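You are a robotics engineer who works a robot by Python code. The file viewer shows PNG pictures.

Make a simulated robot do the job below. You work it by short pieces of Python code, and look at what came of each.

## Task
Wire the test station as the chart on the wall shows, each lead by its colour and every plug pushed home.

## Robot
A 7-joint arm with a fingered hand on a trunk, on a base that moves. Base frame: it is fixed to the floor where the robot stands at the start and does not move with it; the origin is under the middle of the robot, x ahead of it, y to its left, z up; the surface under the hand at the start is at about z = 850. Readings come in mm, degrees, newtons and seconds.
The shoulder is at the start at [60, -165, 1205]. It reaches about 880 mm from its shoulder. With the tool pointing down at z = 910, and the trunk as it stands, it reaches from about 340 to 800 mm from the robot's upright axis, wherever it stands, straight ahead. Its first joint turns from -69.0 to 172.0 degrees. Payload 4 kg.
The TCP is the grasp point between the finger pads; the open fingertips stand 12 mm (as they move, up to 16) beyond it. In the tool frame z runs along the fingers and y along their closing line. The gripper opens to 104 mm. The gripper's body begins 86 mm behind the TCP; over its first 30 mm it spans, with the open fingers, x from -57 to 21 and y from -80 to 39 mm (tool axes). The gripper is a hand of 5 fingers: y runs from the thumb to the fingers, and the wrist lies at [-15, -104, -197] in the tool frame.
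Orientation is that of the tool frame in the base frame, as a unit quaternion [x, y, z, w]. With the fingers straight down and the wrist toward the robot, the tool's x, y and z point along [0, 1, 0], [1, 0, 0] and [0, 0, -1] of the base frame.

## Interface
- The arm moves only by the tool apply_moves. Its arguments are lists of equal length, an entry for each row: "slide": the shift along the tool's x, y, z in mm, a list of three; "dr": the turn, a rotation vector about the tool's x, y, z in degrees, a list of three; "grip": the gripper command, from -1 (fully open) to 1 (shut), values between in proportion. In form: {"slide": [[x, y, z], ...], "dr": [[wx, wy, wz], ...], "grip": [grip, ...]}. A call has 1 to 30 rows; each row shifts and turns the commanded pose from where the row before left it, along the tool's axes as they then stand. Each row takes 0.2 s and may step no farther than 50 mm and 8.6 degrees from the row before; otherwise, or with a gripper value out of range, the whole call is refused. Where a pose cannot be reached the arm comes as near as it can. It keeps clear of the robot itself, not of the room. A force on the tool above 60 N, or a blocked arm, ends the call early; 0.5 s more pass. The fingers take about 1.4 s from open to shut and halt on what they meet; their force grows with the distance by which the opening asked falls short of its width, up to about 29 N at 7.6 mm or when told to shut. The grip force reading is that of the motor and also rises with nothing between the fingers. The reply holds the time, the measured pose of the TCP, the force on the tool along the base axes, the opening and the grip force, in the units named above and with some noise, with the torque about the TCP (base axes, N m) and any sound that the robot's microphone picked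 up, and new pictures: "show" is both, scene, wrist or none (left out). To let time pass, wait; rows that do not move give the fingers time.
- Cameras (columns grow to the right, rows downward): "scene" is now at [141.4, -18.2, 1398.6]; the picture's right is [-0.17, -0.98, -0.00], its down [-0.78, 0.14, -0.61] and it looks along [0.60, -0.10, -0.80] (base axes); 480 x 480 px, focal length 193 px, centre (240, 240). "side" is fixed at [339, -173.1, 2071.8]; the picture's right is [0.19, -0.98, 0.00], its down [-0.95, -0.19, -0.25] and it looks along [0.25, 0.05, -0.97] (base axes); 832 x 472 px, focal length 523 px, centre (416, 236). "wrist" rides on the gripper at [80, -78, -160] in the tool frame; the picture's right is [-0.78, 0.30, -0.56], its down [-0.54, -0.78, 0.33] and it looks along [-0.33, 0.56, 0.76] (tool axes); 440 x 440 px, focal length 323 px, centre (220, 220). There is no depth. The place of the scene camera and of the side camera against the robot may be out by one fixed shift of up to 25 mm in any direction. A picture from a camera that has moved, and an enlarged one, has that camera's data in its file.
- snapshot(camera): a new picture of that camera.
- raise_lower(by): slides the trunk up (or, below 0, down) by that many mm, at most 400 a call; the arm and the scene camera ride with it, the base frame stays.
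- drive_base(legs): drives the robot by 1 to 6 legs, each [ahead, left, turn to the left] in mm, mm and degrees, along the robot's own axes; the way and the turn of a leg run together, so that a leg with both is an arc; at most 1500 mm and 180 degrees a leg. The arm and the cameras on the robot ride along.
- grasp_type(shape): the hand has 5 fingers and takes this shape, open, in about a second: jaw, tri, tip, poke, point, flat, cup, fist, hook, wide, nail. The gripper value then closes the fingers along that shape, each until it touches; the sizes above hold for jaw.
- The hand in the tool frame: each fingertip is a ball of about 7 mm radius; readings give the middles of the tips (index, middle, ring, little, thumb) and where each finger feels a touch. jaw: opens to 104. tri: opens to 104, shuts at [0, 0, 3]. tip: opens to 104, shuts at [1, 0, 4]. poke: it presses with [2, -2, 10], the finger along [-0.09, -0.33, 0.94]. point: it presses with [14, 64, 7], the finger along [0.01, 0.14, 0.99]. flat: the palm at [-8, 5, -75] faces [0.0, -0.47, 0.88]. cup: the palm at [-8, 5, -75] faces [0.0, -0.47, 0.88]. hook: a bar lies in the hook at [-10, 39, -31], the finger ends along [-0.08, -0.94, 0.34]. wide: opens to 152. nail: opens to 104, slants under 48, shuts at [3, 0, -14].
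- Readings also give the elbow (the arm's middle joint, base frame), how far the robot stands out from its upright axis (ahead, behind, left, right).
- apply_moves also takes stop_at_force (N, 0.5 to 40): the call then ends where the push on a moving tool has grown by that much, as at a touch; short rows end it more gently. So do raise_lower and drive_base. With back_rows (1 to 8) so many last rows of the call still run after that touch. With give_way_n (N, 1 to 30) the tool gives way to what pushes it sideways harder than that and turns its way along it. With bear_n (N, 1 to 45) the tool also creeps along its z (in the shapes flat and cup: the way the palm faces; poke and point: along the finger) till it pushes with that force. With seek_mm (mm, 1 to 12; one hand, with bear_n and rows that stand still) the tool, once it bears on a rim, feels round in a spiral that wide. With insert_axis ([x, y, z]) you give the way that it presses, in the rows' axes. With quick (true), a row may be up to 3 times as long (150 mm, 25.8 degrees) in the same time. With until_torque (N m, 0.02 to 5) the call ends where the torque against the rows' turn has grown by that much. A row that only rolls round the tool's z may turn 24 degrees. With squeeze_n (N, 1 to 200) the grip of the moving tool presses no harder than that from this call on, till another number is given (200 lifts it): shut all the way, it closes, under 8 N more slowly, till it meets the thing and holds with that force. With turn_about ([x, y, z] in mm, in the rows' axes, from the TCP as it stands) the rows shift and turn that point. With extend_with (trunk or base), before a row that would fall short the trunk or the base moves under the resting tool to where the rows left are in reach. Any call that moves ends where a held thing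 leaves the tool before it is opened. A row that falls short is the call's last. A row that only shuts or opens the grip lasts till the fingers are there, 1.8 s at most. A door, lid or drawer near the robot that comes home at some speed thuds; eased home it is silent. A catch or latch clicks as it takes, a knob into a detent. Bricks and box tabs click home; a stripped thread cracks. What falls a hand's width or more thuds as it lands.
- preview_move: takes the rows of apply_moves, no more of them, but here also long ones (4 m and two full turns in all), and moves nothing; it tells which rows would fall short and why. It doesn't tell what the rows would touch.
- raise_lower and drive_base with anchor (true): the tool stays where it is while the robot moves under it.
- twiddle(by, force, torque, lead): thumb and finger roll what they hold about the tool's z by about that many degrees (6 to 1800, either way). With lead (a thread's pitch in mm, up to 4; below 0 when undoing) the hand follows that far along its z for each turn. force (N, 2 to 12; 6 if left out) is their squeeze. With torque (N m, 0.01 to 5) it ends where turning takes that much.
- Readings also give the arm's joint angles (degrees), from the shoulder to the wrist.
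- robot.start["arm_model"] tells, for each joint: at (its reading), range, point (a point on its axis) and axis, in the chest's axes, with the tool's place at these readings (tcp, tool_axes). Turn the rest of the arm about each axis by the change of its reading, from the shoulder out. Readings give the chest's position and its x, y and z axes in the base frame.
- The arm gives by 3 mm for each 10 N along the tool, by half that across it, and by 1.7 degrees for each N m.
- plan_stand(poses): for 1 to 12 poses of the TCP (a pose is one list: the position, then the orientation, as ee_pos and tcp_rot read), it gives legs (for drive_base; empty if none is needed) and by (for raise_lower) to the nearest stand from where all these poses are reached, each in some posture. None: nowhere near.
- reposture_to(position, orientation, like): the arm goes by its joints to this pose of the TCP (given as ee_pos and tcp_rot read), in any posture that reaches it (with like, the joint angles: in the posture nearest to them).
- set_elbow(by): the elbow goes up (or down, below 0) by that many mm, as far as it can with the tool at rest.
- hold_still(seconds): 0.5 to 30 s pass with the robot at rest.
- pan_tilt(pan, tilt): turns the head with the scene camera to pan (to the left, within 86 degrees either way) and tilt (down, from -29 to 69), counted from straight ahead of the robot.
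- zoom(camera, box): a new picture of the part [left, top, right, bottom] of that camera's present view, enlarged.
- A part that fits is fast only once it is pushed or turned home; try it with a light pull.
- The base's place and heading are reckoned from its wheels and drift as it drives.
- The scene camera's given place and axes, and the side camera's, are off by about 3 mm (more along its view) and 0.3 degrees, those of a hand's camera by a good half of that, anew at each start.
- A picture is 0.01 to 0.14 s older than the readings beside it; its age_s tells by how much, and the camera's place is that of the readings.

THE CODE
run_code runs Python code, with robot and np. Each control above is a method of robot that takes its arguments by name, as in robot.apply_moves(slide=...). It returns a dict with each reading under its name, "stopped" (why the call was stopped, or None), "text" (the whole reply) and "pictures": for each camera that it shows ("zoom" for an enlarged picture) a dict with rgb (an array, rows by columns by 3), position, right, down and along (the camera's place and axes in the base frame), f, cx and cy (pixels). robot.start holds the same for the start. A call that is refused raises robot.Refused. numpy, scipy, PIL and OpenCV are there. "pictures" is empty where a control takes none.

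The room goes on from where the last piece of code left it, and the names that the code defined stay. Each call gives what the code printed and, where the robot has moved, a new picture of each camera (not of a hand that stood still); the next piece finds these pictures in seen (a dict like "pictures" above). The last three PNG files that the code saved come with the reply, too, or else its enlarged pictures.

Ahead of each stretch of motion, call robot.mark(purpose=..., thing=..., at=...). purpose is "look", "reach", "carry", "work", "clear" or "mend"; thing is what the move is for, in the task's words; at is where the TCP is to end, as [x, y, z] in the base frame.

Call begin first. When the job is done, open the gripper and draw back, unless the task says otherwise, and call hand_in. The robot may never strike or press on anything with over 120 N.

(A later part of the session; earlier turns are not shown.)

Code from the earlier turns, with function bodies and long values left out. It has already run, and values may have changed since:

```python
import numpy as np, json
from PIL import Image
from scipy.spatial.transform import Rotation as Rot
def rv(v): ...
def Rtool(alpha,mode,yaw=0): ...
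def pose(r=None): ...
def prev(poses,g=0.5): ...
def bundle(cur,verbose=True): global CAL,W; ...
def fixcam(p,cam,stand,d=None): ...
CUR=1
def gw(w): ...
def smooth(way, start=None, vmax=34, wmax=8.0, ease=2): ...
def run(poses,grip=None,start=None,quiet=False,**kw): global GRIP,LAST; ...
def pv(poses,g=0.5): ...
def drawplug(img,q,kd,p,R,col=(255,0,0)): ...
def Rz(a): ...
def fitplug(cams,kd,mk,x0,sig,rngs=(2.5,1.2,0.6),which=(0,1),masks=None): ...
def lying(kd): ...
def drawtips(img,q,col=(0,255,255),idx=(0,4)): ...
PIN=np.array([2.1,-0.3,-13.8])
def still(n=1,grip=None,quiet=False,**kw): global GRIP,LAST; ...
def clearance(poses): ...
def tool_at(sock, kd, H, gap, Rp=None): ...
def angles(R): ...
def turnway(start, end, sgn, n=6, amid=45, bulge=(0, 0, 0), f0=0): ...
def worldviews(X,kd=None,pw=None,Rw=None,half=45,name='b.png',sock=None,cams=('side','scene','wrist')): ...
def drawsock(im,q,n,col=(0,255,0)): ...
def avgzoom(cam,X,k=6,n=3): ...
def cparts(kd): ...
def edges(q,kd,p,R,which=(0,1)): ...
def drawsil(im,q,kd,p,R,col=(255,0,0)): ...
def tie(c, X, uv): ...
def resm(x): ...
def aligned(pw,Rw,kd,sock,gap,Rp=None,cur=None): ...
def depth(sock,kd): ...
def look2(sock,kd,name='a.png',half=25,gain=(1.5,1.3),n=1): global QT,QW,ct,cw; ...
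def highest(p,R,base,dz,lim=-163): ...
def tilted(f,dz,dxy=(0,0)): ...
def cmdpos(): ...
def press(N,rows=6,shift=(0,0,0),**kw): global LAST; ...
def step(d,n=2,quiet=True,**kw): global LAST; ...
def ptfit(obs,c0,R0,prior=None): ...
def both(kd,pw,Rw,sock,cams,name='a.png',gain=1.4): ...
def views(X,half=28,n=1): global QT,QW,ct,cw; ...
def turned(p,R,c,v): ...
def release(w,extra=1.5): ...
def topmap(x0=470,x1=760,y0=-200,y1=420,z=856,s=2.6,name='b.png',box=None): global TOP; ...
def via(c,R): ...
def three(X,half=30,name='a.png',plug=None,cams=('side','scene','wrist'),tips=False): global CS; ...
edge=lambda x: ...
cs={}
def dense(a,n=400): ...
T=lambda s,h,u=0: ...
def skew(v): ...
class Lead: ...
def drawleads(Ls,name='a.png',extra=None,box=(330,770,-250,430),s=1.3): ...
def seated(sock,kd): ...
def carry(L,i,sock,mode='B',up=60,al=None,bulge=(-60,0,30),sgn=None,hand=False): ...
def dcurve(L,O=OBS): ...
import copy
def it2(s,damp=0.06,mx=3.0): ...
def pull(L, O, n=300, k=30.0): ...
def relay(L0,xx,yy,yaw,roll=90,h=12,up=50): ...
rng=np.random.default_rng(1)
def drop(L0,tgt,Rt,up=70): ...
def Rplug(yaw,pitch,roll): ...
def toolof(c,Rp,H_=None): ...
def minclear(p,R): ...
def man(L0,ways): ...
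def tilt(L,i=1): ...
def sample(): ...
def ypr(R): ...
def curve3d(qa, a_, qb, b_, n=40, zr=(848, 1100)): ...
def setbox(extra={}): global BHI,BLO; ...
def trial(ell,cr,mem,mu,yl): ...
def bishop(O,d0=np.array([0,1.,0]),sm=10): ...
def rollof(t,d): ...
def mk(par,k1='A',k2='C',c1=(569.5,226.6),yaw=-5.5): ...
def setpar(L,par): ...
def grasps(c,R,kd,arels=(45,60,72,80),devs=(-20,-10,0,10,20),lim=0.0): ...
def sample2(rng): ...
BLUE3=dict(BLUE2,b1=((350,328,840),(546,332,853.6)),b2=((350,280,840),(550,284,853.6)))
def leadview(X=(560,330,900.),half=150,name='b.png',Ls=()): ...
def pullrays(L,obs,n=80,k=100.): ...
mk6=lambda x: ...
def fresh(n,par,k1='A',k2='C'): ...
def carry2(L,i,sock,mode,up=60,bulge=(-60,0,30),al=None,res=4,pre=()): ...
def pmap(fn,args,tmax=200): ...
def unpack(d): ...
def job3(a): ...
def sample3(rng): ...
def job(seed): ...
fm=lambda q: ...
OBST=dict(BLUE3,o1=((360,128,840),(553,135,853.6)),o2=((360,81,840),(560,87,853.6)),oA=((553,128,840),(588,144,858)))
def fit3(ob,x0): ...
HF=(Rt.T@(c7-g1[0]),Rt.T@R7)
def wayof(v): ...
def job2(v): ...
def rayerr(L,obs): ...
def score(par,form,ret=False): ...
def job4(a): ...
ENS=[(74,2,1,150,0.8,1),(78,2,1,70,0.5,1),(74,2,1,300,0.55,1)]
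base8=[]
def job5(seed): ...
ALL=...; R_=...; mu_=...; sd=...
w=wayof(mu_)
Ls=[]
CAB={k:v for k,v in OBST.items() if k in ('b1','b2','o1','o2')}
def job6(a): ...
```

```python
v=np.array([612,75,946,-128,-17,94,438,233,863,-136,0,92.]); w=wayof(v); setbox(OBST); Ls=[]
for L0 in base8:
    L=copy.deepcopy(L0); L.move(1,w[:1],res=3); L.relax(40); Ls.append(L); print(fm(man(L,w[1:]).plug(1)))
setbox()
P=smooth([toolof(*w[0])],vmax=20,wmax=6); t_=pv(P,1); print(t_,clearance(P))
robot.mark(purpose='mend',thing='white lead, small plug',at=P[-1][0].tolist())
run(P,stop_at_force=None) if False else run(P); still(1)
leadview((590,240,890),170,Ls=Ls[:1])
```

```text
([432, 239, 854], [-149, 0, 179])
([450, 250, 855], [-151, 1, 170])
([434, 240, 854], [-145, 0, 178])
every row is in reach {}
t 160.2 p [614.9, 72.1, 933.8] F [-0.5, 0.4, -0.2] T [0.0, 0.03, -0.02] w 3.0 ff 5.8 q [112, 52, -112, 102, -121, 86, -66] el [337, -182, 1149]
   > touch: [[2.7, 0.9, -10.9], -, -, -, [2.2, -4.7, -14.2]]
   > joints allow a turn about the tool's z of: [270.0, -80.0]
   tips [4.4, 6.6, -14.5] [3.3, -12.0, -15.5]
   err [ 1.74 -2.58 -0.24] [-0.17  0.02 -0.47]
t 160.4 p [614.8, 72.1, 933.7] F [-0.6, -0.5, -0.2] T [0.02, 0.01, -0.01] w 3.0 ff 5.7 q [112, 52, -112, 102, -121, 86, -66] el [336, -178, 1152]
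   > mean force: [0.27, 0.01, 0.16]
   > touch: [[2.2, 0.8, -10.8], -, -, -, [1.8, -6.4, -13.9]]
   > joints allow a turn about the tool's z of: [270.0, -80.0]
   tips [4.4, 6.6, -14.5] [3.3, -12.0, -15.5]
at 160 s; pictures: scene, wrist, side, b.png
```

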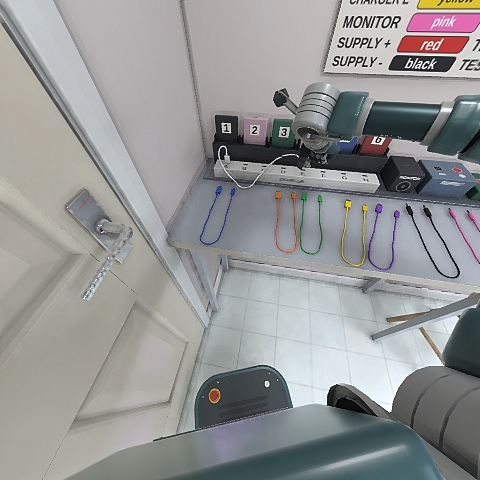

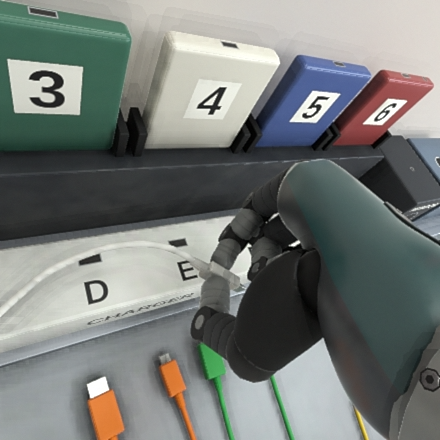

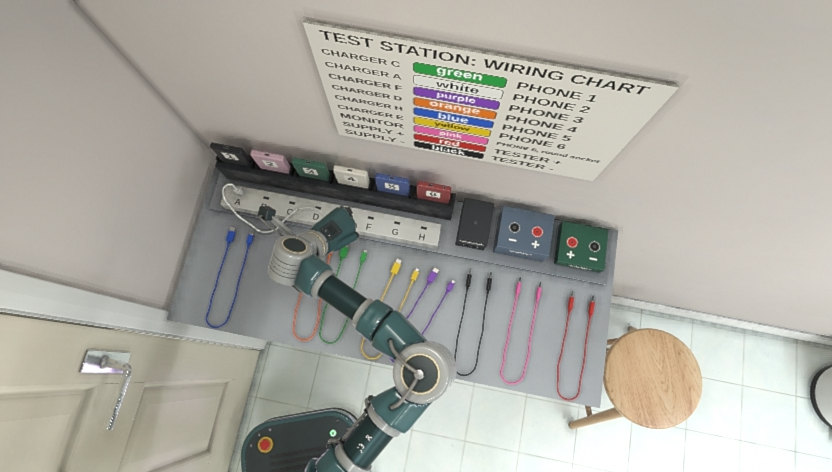

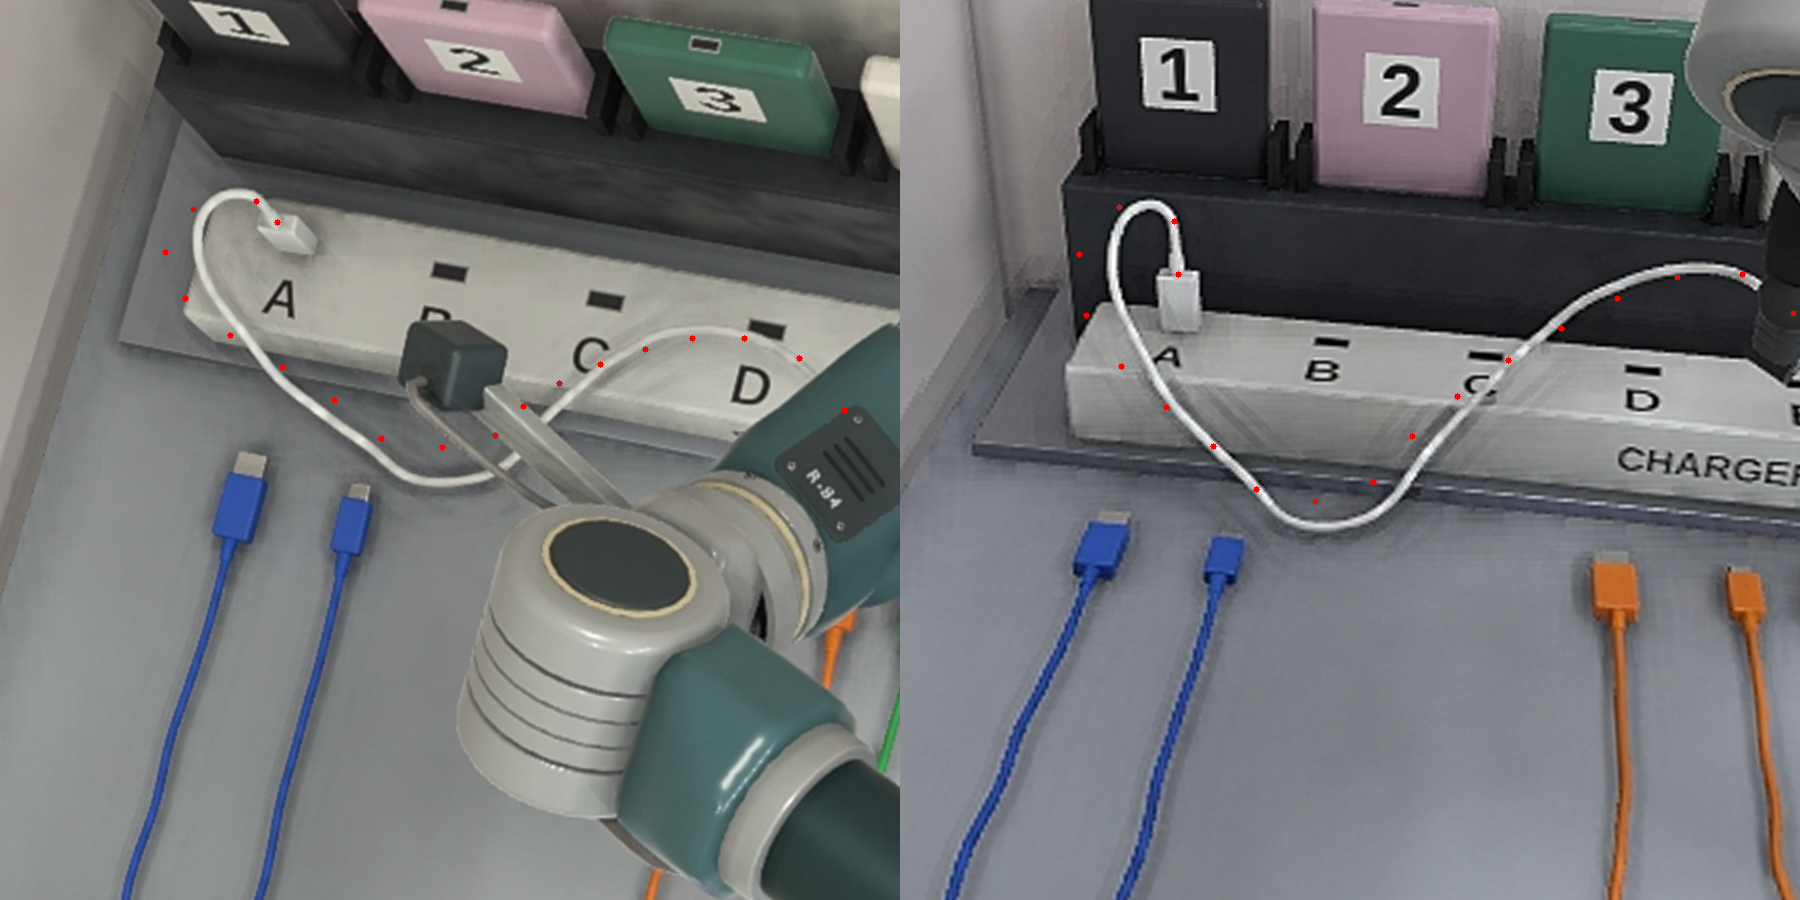

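```python
qa,qb=cs['sideq'],cs['sceneq']
ob9=[(qa,uv) for uv in [(240,193),(210,205),(199,245),(215,290),(250,342),(295,393),(345,430),(390,468),(440,484),(490,474),(555,410),(600,368),(650,338),(710,331),(770,341)]]+[(qb,(u-900,v_)) for u,v_ in [(1152,204),(1122,220),(1113,265),(1128,325),(1160,390),(1210,445),(1260,492),(1295,521),(1340,526),(1390,503),(1430,448),(1480,392),(1530,347),(1580,302),(1640,277),(1700,267),(1750,278)]]
p,R=pose(); c8,R8=p+R@HF[0],R@HF[1]; base9=[]; setbox(CAB)
for par,form in ((ENS[0],0.0),(ENS[1],0.0),(ENS[0],0.25),(ENS[1],0.25),((66,2,1,150,0.6,1),0.0),((66,2,1,150,0.6,1),0.25)):
    L=copy.deepcopy(Ls[0]); L.form=form; setpar(L,par); L.hold[1]=(c8,R8); pullrays(L,ob9,50); Pp=L.P.copy(); L.relax(100); print(par,form,'err',np.sqrt((rayerr(L,ob9)**2).mean()).round(1),L.P[10].round(),Pp[10].round()); base9.append(L)
setbox()
```

```text
(74, 2, 1, 150, 0.8, 1) 0.0 err 6.0 [594. 250. 859.] [586. 240. 857.]
(78, 2, 1, 70, 0.5, 1) 0.0 err 6.0 [591. 250. 863.] [585. 240. 858.]
(74, 2, 1, 150, 0.8, 1) 0.25 err 4.4 [583. 241. 863.] [586. 240. 857.]
(78, 2, 1, 70, 0.5, 1) 0.25 err 5.0 [579. 239. 867.] [586. 240. 857.]
(66, 2, 1, 150, 0.6, 1) 0.0 err 6.6 [599. 249. 854.] [586. 240. 857.]
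(66, 2, 1, 150, 0.6, 1) 0.25 err 4.2 [591. 244. 856.] [586. 240. 857.]
at 160 s; pictures: none, as the robot has not moved
```

```python
base8=[base9[0],base9[3],base9[5]]
print(job2(np.r_[540,145,908,-132,-9,93,v[6:]]))
mu_=np.array([590,150,930,-135,-15,100,440,236,863,-140,0,92.]); sd=np.array([40,50,30,25,18,22,40,14,2,22,5,5.]); ALL=[]
for gen in range(3):
    V=[mu_+sd*rng.normal(size=12) for i in range(200)]; R_=pmap(job2,V,90); ALL+=R_; ALL.sort(key=lambda r:r[0]); E_=np.array([r[1] for r in ALL[:7]]); mu_=E_.mean(0); sd=0.5*sd+0.5*E_.std(0); print(gen,len(R_),[round(r[0]) for r in ALL[:8]],np.median([r[0] for r in R_]))
for r in ALL[:6]:
    P=smooth([toolof(*q) for q in wayof(r[1])],vmax=20); print(round(r[0]),r[1].round().astype(int).tolist(),r[2],pv(P,1)[:60])
print(mu_.round(),sd.round(),job2(mu_))
```

```text
(np.float64(32.74031950518808), array([ 540.,  145.,  908., -132.,   -9.,   93.,  438.,  233.,  863., -136.,    0.,   92.]), [([432, 239, 854], [-149, 0, 179]), ([432, 243, 857], [175, 0, -142]), ([431, 242, 854], [-162, 1, -178])])
0 54 [3, 8, 17, 20, 27, 27, 32, 33] 97.47143949243
1 52 [3, 7, 8, 12, 15, 16, 17, 18] 78.95492903667903
2 51 [1, 3, 7, 7, 8, 10, 11, 11] 64.6889644920886
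1 [586, 189, 939, -84, 4, 117, 421, 213, 867, -120, -13, 95] [([415, 214, 854], [-132, 0, -179]), ([401, 225, 854], [-140, 1, 1]), ([413, 216, 854], [-136, 1, -180])] every row is in reach
3 [552, 127, 948, -151, -6, 100, 449, 220, 866, -98, 0, 88] [([441, 216, 854], [-114, 0, -179]), ([402, 242, 854], [-142, 0, 2]), ([439, 218, 854], [-117, 1, -179])] every row is in reach
7 [542, 223, 960, -101, -7, 147, 426, 230, 867, -117, -7, 90] [([416, 229, 854], [-138, 0, -173]), ([387, 241, 854], [-146, 0, 2]), ([416, 231, 854], [-141, 1, -178])] every row is in reach
7 [568, 165, 952, -127, -6, 84, 502, 220, 865, -122, -2, 93] [([506, 190, 854], [-163, 2, 8]), ([496, 195, 854], [-165, 0, -179]), ([503, 191, 854], [-169, 1, 1])] every row is in reach
8 [612, 149, 967, -130, 1, 78, 465, 218, 864, -116, -2, 85] [([456, 222, 854], [-131, 0, 178]), ([466, 233, 855], [-141, 1, 171]), ([458, 225, 854], [-173, 1, -179])] every row is in reach
10 [618, 189, 978, -148, 19, 115, 449, 217, 865, -137, -5, 96] [([445, 221, 854], [-152, 0, 175]), ([454, 229, 854], [-145, 1, 175]), ([445, 223, 854], [-167, 1, -179])] every row is in reach
[ 582.  168.  952. -127.    1.  105.  448.  221.  866. -124.   -3.   90.] [27. 35. 19. 20. 11. 23. 30.  9.  2. 19.  5.  5.] (np.float64(11.34571884960761), array([ 581.84,  168.  ,  952.05, -126.95,    1.3 ,  105.02,  448.18,  220.93,  865.92, -123.89,   -3.47,   90.23]), [([441, 226, 854], [-144, 1, 178]), ([455, 236, 855], [-145, 1, 167]), ([439, 228, 854], [-159, 1, -178])])
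at 160 s; pictures: scene, wrist, side
```

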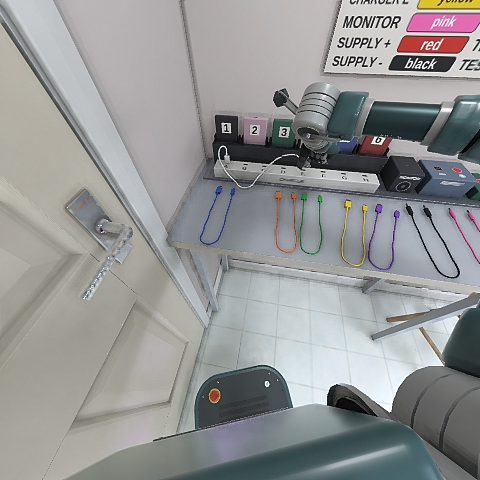

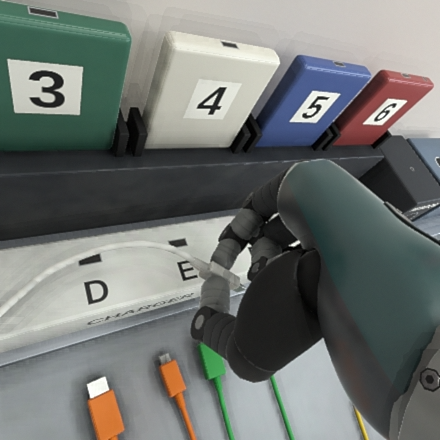

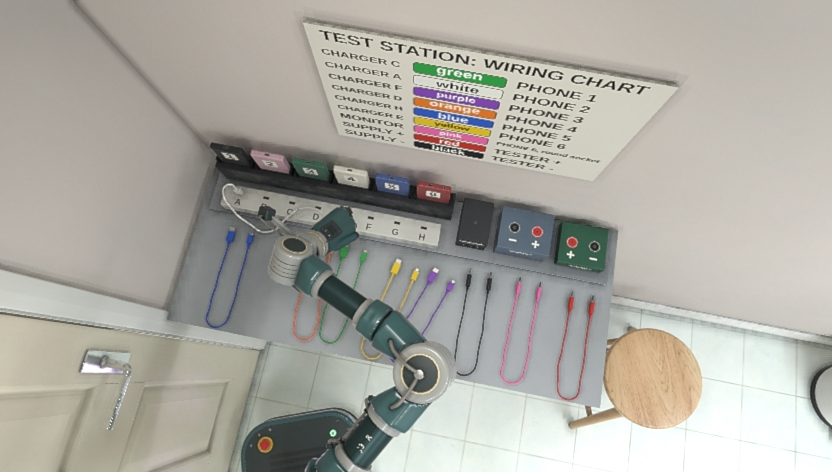

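```python
v=np.array([582,170,950,-122,0,105,446,220,864,-122,-2,91.]); w=wayof(v); setbox(OBST); Ls=[]
for L0 in base8:
    L=copy.deepcopy(L0); L.move(1,w,res=3); L.relax(40); Ls.append(L); c,R=L.plug(1); print('twist',(-L.Mo[-1]@R[:,0]/L.K[0]/L.l*200*57.3).round(),L.P[10].round(),fm(man(L,[]).plug(1)))
setbox(); drawleads(Ls,'a.png',box=(340,770,120,440),s=1.3)
P=smooth([toolof(*q) for q in w],vmax=18,wmax=6); t_=pv(P,1); print(t_,clearance(P))
robot.mark(purpose='mend',thing='white lead, small plug',at=P[-1][0].tolist())
run(P); still(1)
leadview((560,290,880),170,Ls=Ls[:1])
```

```text
twist 35.0 [612. 356. 852.] ([439, 228, 854], [-145, 1, 171])
twist 18.0 [577. 393. 859.] ([447, 227, 857], [-141, 2, 131])
twist 42.0 [603. 335. 852.] ([436, 227, 854], [-144, 1, -179])
every row is in reach {'table': (8.2, 17, [3, 13, -13])}
t 164.4 p [445.0, 219.0, 851.8] F [0.9, 0.1, 0.0] T [0.03, -0.01, 0.01] w 1.9 ff 5.8 q [106, 26, -113, 111, -108, 99, -46] el [382, -31, 1152]
   > touch: [[3.3, 1.1, -11.9], -, -, -, [2.7, -6.3, -13.8]]
   > joints allow a turn about the tool's z of: [250.0, -100.0]
   tips [4.5, 4.9, -13.0] [3.3, -12.0, -15.5]
   err [-0.02  1.51 -0.49] [-0.3   0.09  0.1 ]
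t 164.7 p [445.2, 218.9, 851.8] F [0.0, -0.5, 0.1] T [0.0, -0.01, 0.03] w 1.9 ff 5.9 q [106, 26, -113, 111, -108, 99, -46] el [382, -31, 1152]
   > mean force: [-0.06, 0.11, -0.1]
   > touch: [[3.1, 1.2, -11.4], -, -, -, [2.3, -5.9, -14.5]]
   > joints allow a turn about the tool's z of: [250.0, -100.0]
   tips [4.5, 4.9, -13.0] [3.3, -12.0, -15.5]
at 165 s; pictures: scene, wrist, side, a.png, b.png
```

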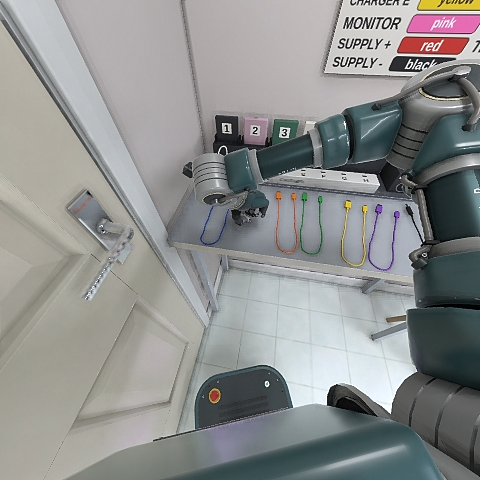

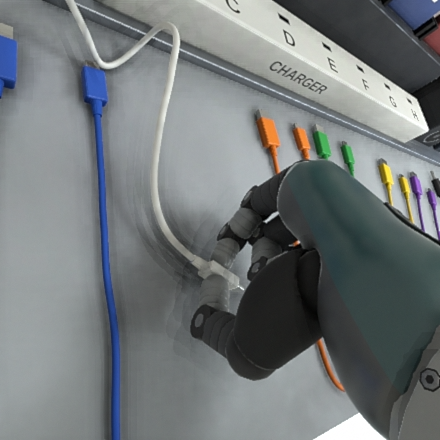

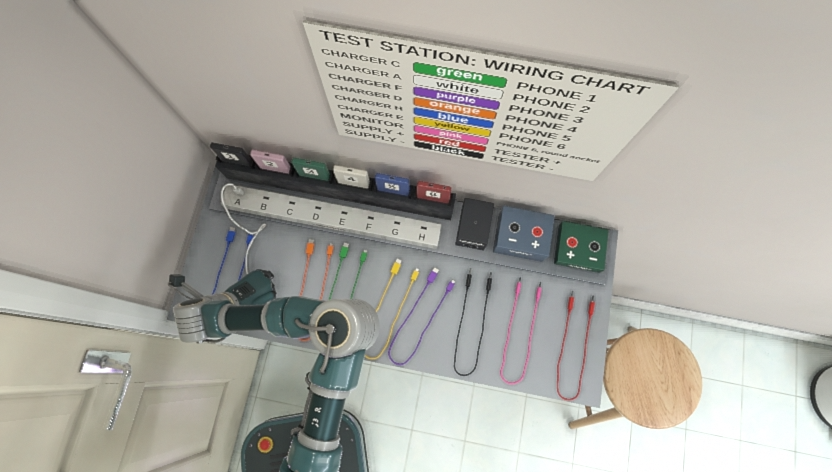

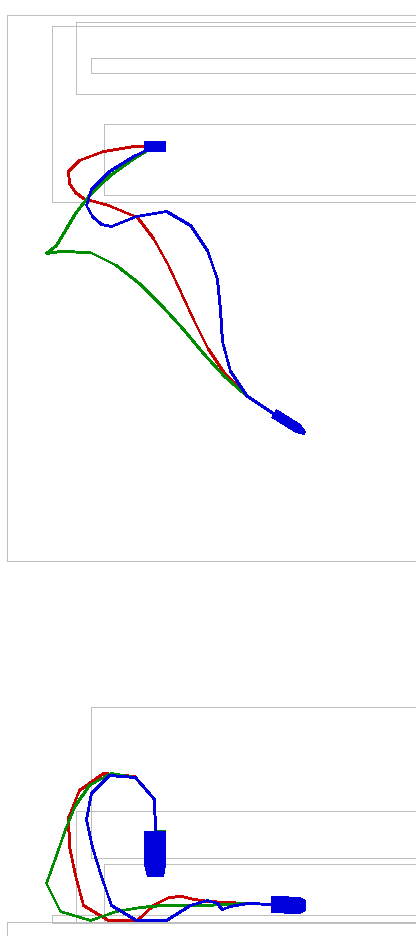

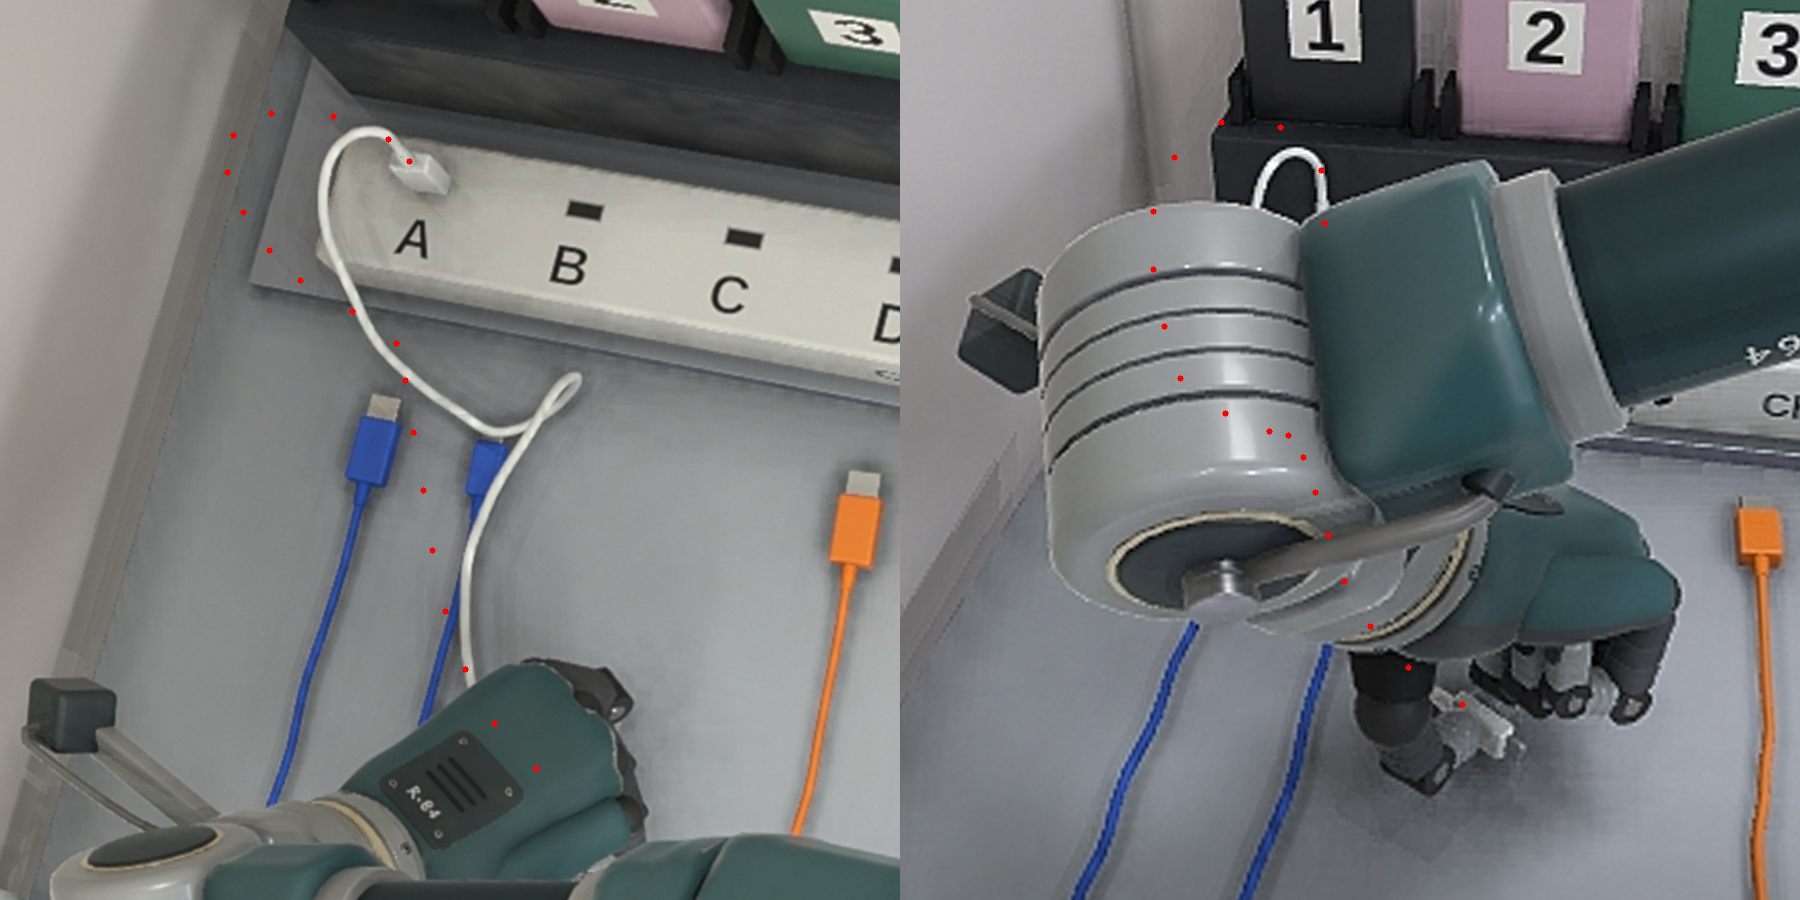

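```python
qa,qb=cs['sideq'],cs['sceneq']; sw=fixcam(robot.snapshot(camera='wrist')['pictures']['wrist'],'wrist',CUR)
aa=[(375,132),(340,146),(323,195),(330,250),(355,305),(395,362),(445,402),(492,431),(530,422),(562,403),(578,380),(560,388),(532,428),(497,482),(472,545),(465,610),(470,685)]
bb=[(72,3),(83,32),(95,55),(106,66),(125,57),(145,38),(160,25),(172,27),(177,42),(170,85),(162,130),(155,175),(157,210),(172,242),(195,260)]
O10,g10=curve3d(qa,aa[5:],sw,bb,n=26); print(np.c_[O10,g10].round(0).astype(int).tolist())
p,R=pose(); c8,R8=p+R@HF[0],R@HF[1]; base10=[]; setbox(CAB)
ob10=[(qa,uv) for uv in aa[:6]]+[(qb,(u-900,v_)) for u,v_ in [(1297,151),(1270,165),(1257,200)]]
for L0 in base8:
    L=copy.deepcopy(L0); j=10; L.ext=None
    # replay with the loop pinned on the bench
    c,R=L.plug(1); idx=np.nonzero(L.bd==9)[0][-1]
    for k,(pt,Rt) in enumerate(w):
        L.ext=(np.array([idx]),np.array([[583,262+10*k,852.]]),300.); L.move(1,[(pt,Rt)],res=3)
    L.hold[1]=(c8,R8); Ofull=np.vstack([[(645,336,957),(625,342,945),(606,336,922),(592,322,896)],O10[g10<3]]); pull(L,Ofull,120,100.); L.ext=None; Pp=L.P.copy(); d0=dcurve(L,Ofull).mean(); L.relax(100); c,R=L.plug(1)
    print('pulled',d0.round(1),'drift',dcurve(L,Ofull).mean().round(1),'twist',(-L.Mo[-1]@R[:,0]/L.K[0]/L.l*200*57.3).round(),fm(man(L,[]).plug(1))); base10.append(L)
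print(Pp.round().astype(int).tolist()); setbox()
```

```text
[[587, 316, 892, 6], [586, 310, 887, 6], [582, 304, 883, 0], [578, 298, 876, 0], [575, 292, 869, 0], [574, 286, 863, 0], [576, 280, 856, 0], [581, 273, 853, 0], [586, 268, 849, 1], [594, 262, 849, 2], [602, 257, 853, 0], [595, 258, 868, 0], [581, 253, 895, 0], [573, 253, 898, 0], [565, 255, 900, 0], [557, 257, 902, 0], [549, 259, 903, 0], [541, 262, 903, 0], [534, 263, 901, 0], [526, 265, 898, 0], [518, 266, 895, 0], [511, 266, 891, 0], [503, 266, 886, 0], [496, 266, 880, 0], [489, 264, 876, 0], [481, 263, 872, 0]]
pulled 2.3 drift 33.5 twist 69.0 ([439, 219, 857], [-123, 0, -136])
pulled 2.5 drift 42.2 twist 34.0 ([457, 240, 855], [-148, 1, 169])
pulled 2.4 drift 24.0 twist 67.0 ([434, 227, 857], [-135, 1, -131])
[[657, 321, 908], [657, 321, 921], [657, 321, 945], [642, 336, 956], [623, 343, 944], [608, 338, 925], [597, 328, 906], [587, 314, 890], [578, 297, 875], [575, 282, 858], [590, 265, 851], [602, 252, 867], [591, 252, 888], [570, 254, 900], [547, 260, 903], [524, 265, 898], [504, 266, 886], [484, 263, 873], [465, 251, 865], [452, 231, 864]]
at 165 s; pictures: none, as the robot has not moved
```

```python
base11=[]; setbox(CAB)
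for L0 in base10:
    L=copy.deepcopy(L0); pull(L,Ofull,150,100.); idx=np.array([np.nonzero(L.bd==8)[0][-1],np.nonzero(L.bd==9)[0][-1]]); L.ext=(idx,L.X[idx].copy(),100.); L.relax(100); c,R=L.plug(1)
    print('drift',dcurve(L,Ofull).mean().round(1),'twist',(-L.Mo[-1]@R[:,0]/L.K[0]/L.l*200*57.3).round(),fm(man(L,[]).plug(1))); base11.append(L)
def job7(t):
    w_=[(np.array(t[:3],float),Rplug(t[3],0,90))]; o=[]
    for L0 in base11+base10:
        o.append(fm(man(L0,w_).plug(1)))
    return t,o
for t,o in pmap(job7,[(xx,yy,862,yw) for xx,yy,yw in ((420,220,-140),(400,220,-150),(400,200,-150),(420,190,-140),(440,180,-130),(385,235,-165),(440,160,-140),(410,170,-150),(470,170,-130))],100): print(t,[(q[0][:2],q[1][0],q[1][2]) for q in o])
setbox()
```

```text
drift 19.5 twist 40.0 ([437, 224, 855], [172, -8, -179])
drift 17.2 twist 65.0 ([427, 252, 854], [-146, -1, 0])
drift 20.0 twist 50.0 ([435, 231, 854], [170, -1, -180])
(420, 220, 862, -140) [([417, 226], 175, -179), ([413, 250], -157, -1), ([415, 233], 176, -179), ([417, 219], -143, -178), ([436, 237], -152, 175), ([412, 228], -156, -179)]
(400, 220, 862, -150) [([398, 229], -179, -179), ([417, 256], -151, 0), ([397, 230], -175, -179), ([399, 229], -161, 180), ([413, 226], -154, 112), ([398, 230], -162, 179)]
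(400, 200, 862, -150) [([398, 210], -173, 180), ([414, 234], -151, -1), ([398, 211], -172, 180), ([400, 210], -156, 178), ([411, 207], -156, 126), ([399, 210], -157, 178)]
(420, 190, 862, -140) [([418, 200], -177, 179), ([420, 219], -145, -1), ([416, 199], -169, 180), ([416, 197], -148, 180), ([437, 199], -142, 109), ([414, 197], -149, 179)]
(385, 235, 862, -165) [([386, 245], 178, -180), ([411, 266], -159, 0), ([386, 245], 178, -179), ([387, 245], -166, 179), ([397, 235], -160, 91), ([386, 245], -170, 178)]
(440, 180, 862, -130) [([437, 182], -179, 92), ([438, 183], -167, -179), ([437, 184], -170, 178), ([433, 185], -136, -179), ([462, 202], -138, 149), ([430, 185], -140, -180)]
(440, 160, 862, -140) [([440, 162], -169, 92), ([441, 160], -170, 132), ([436, 170], -166, 170), ([435, 167], -142, 179), ([464, 173], -130, 104), ([434, 167], -140, 179)]
(410, 170, 862, -150) [([408, 181], -166, 177), ([427, 181], -165, -180), ([408, 181], -167, 178), ([409, 179], -147, 172), ([419, 172], -147, 85), ([408, 179], -149, 176)]
(470, 170, 862, -130) [([471, 171], -180, 84), ([482, 147], -169, 49), ([468, 170], -178, 93), ([459, 171], -111, -172), ([485, 196], -132, 174), ([468, 165], -166, 92)]
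at 165 s; pictures: none, as the robot has not moved
```

```python
P=smooth([toolof(np.array([432,210,860.]),Rplug(-140,0,91))],vmax=8,wmax=5); print(pv(P,1),clearance(P))
robot.mark(purpose='mend',thing='white lead, small plug',at=P[-1][0].tolist())
run(P,stop_at_force=3); still(1,grip=gw(24)); still(1)
p,R=pose(); three(p+R@PIN+[0,0,-5],half=40,name='a.png',tips=True); leadview((540,270,880),170)
```

```text
every row is in reach {'table': (4.2, 5, [3, 13, -13])}
t 166.4 p [428.9, 207.0, 849.1] F [-0.2, -0.1, -0.2] T [-0.02, 0.01, 0.01] w 1.9 ff 6.3 q [108, 22, -116, 107, -95, 102, -31] el [382, -6, 1167]
   > touch: [[3.2, 0.8, -11.6], -, -, -, [2.8, -7.1, -13.9]]
   > joints allow a turn about the tool's z of: [230.0, -120.0]
   tips [4.5, 4.9, -13.0] [3.3, -12.0, -15.5]
   err [-1.08 -0.65  0.71] [0.23 0.11 0.31]
t 167.9 p [429.0, 207.1, 848.2] F [-0.7, 0.0, 0.7] T [0.02, 0.01, -0.04] w 25.0 ff 0.2 q [108, 22, -116, 107, -95, 102, -31] el [379, -7, 1166]
   > mean force: [-0.25, 0.14, -0.12]
   > joints allow a turn about the tool's z of: [230.0, -120.0]
   tips [1.7, 20.2, -13.6] [1.4, -20.0, -15.2]
t 168.4 p [429.0, 207.1, 848.2] F [0.1, -0.2, 0.8] T [0.04, -0.03, 0.0] w 25.0 ff 0.0 q [108, 22, -116, 107, -95, 102, -31] el [379, -7, 1166]
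   > mean force: [-0.16, 0.07, 0.15]
   > joints allow a turn about the tool's z of: [230.0, -120.0]
   tips [1.7, 20.2, -13.6] [1.4, -20.0, -15.2]
at 168 s; pictures: scene, wrist, side, a.png, b.png
```

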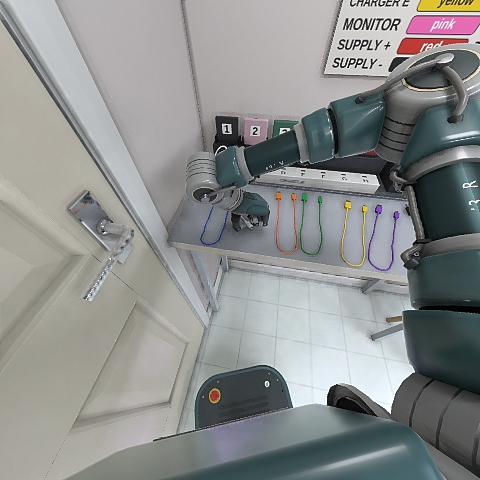

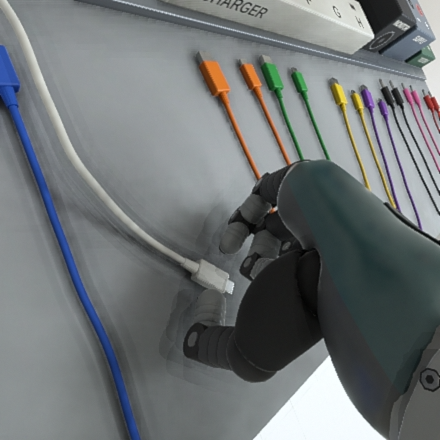

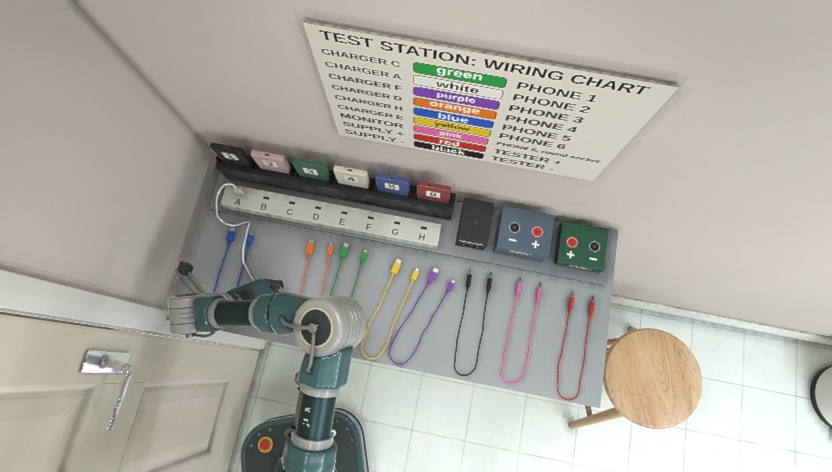

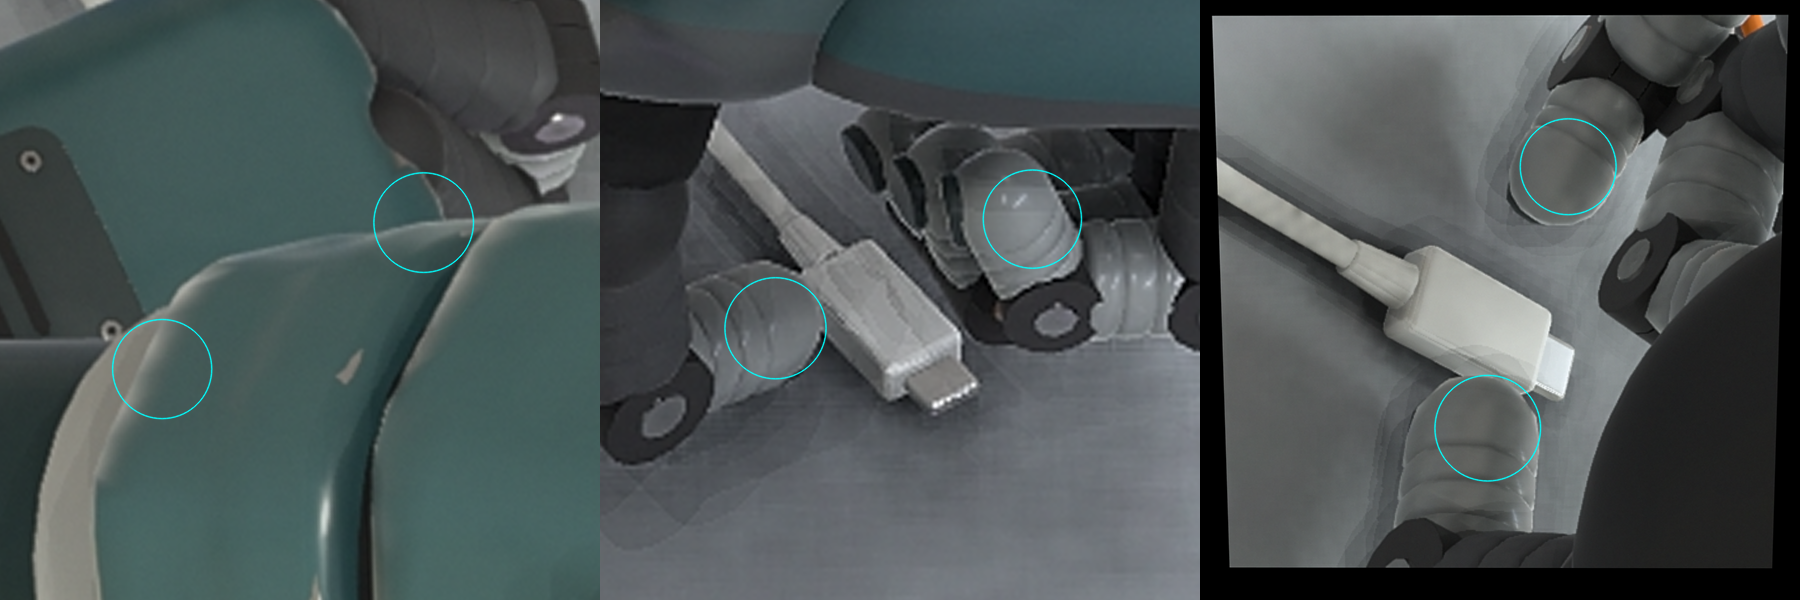

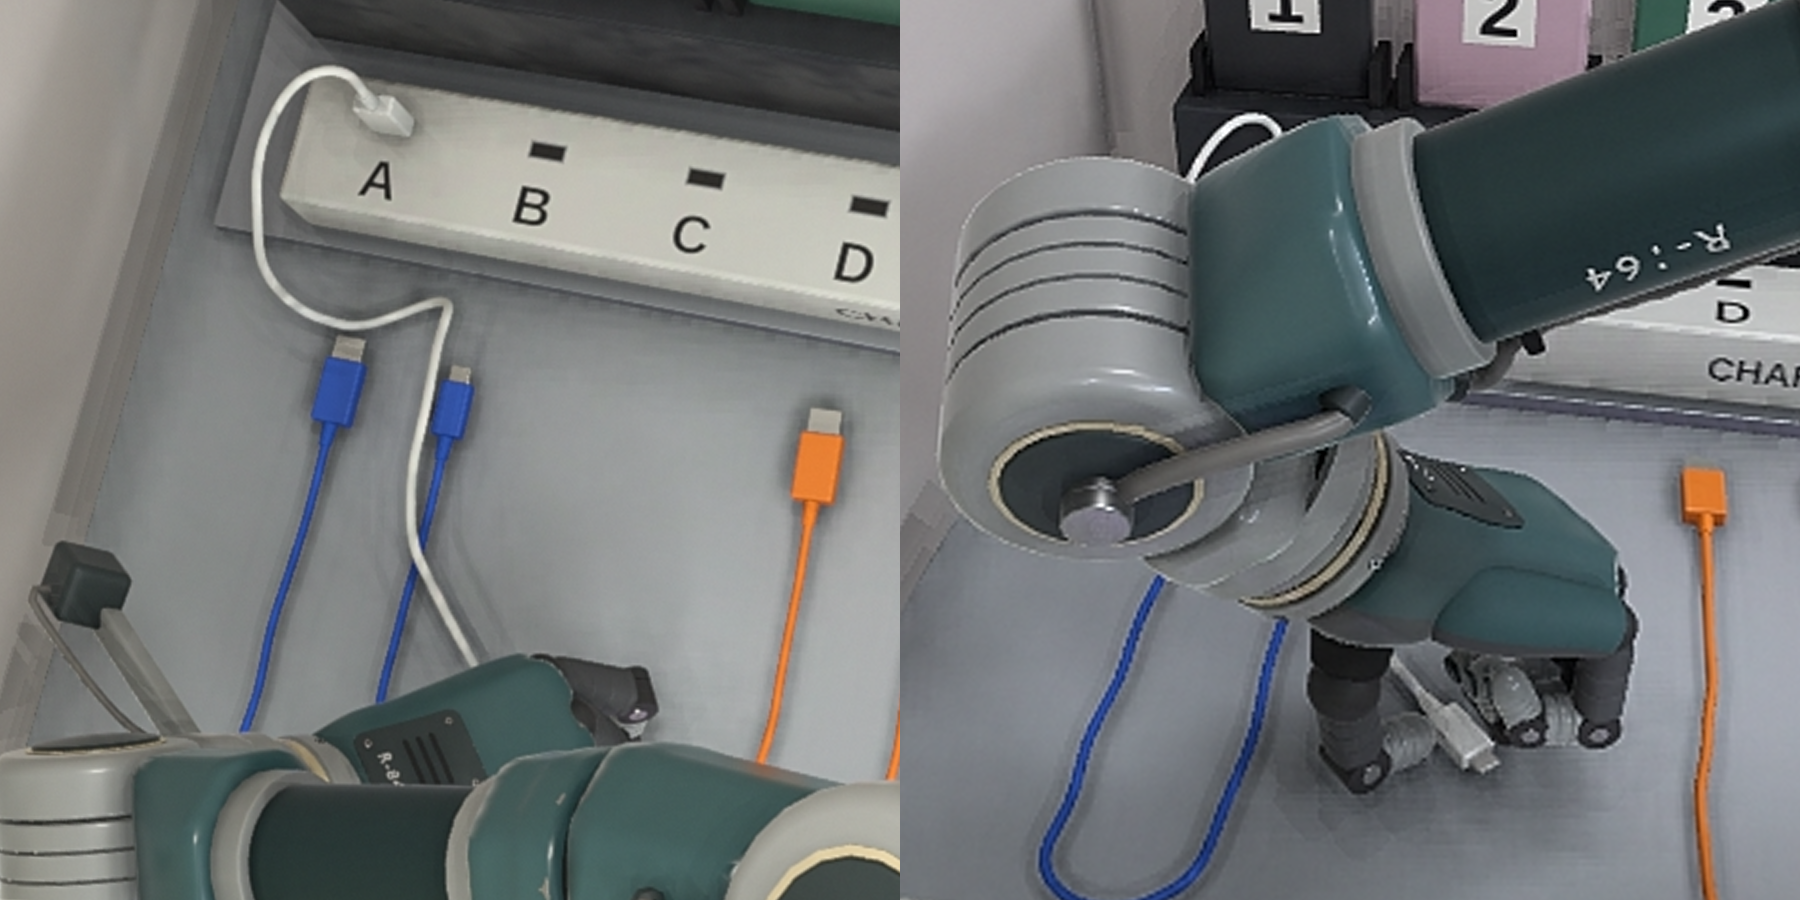

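```python
X=np.array([430,213,854.]); csn=fixcam(avgzoom('scene',X,6,2),'scene',CUR); cw=fixcam(avgzoom('wrist',X,3.3,1),'wrist',CUR); o=[]
for c,x0 in ((cw,[429,212,-135]),(csn,[430,212,-135])):
    x2,fr,Qs=fitplug([c],'C',lying('C'),x0,np.array([4,4,8.]),rngs=(3,2,1.5,1.0,0.6)); print(x2,fr); q=Qs[0]; im=q['rgb'].copy(); drawplug(im,q,'C',*lying('C')(x2)); drawtips(im,q); o.append(im)
Image.fromarray(np.hstack(o)).save('a.png')
Rt=Rtool(72,'TD',-135); g1=via([430,213,856.9],Rt); cpl,Rpl=lying('C')([430,213,-135]); H=(Rt.T@(cpl-g1[0]),Rt.T@Rpl@rv([np.pi,0,0])); 
for fl in (0,np.pi):
    H=(Rt.T@(cpl-g1[0]),Rt.T@Rpl@rv([fl,0,0])); e=tool_at(W['P2'],'C',H,12); print(fl,e[0],angles(e[1]))
```

```text
[ 429.73  212.86 -135.63] 0.7045454545454546
[ 430.52  212.23 -136.03] 0.6506024096385542
0 [ 728.36  238.14 1039.  ] (np.float64(18.000000000000007), np.float64(90.0), np.float64(4.495565348977699e-16))
3.141592653589793 [ 710.21  238.74 1039.  ] (np.float64(18.000000000000007), np.float64(90.0), np.float64(180.0))
at 168 s; pictures: a.png
```

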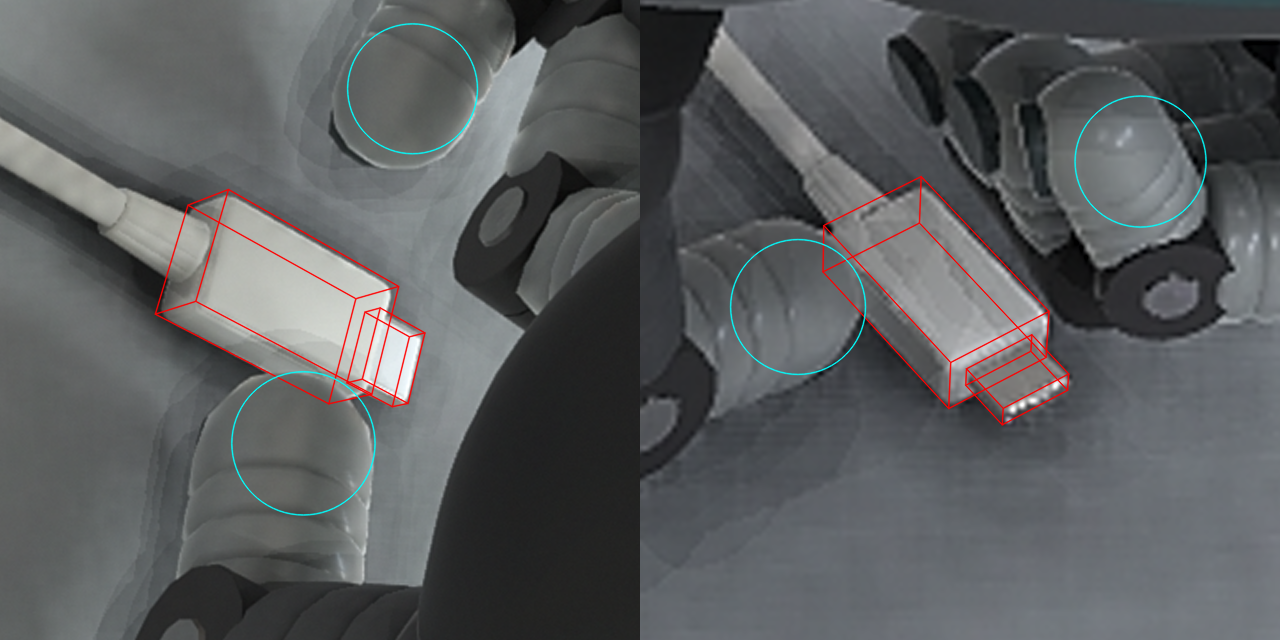

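```python
from scipy.spatial.transform import Slerp
def slerp(Ra,Rb,f): return rv(Rot.from_matrix(Rb@Ra.T).as_rotvec()*f)@Ra
xw=[430.2,212.6,-135.8]; Rt=Rtool(72,'TD',xw[2]); g1=via([xw[0],xw[1],856.9],Rt); cpl,Rpl=lying('C')(xw); H=(Rt.T@(cpl-g1[0]),Rt.T@Rpl)
e=tool_at(W['P2'],'C',H,12); e0=tool_at(W['P2'],'C',H,-6.2)
print(np.degrees(Rot.from_matrix(e[1]@Rt.T).as_rotvec()))
cA=np.array([xw[0],xw[1],880.]); cB=e[0]+e[1]@PIN
way=[g1,via(cA,Rt),via([480,215,960],slerp(Rt,e[1],0.3)),via([580,228,1045],slerp(Rt,e[1],0.65)),via(cB+[-35,0,14],slerp(Rt,e[1],0.95)),e]
P=smooth(way,vmax=30,wmax=7); r=prev(P[::1][:30],1); print(len(P),r['text']); print(clearance(P[4:]),clearance([e0]))
```

```text
[ 34.56 -85.1  -34.56]
20 every row is in reach
fingertips at the last pose, as now bent (base frame): [[714.0, 217.0, 1048.0], [679.0, 241.0, 1047.0], [667.0, 244.0, 1034.0], [657.0, 245.0, 1026.0], [713.0, 257.0, 1048.0]]
{'left': (21.9, 15, [-15, -104, -197]), 'phones': (15.8, 15, [-12, 32, -28])} {'left': (21.9, 0, [-15, -104, -197]), 'phones': (2.8, 0, [2, -39, -18])}
at 168 s; pictures: scene, wrist, side
```

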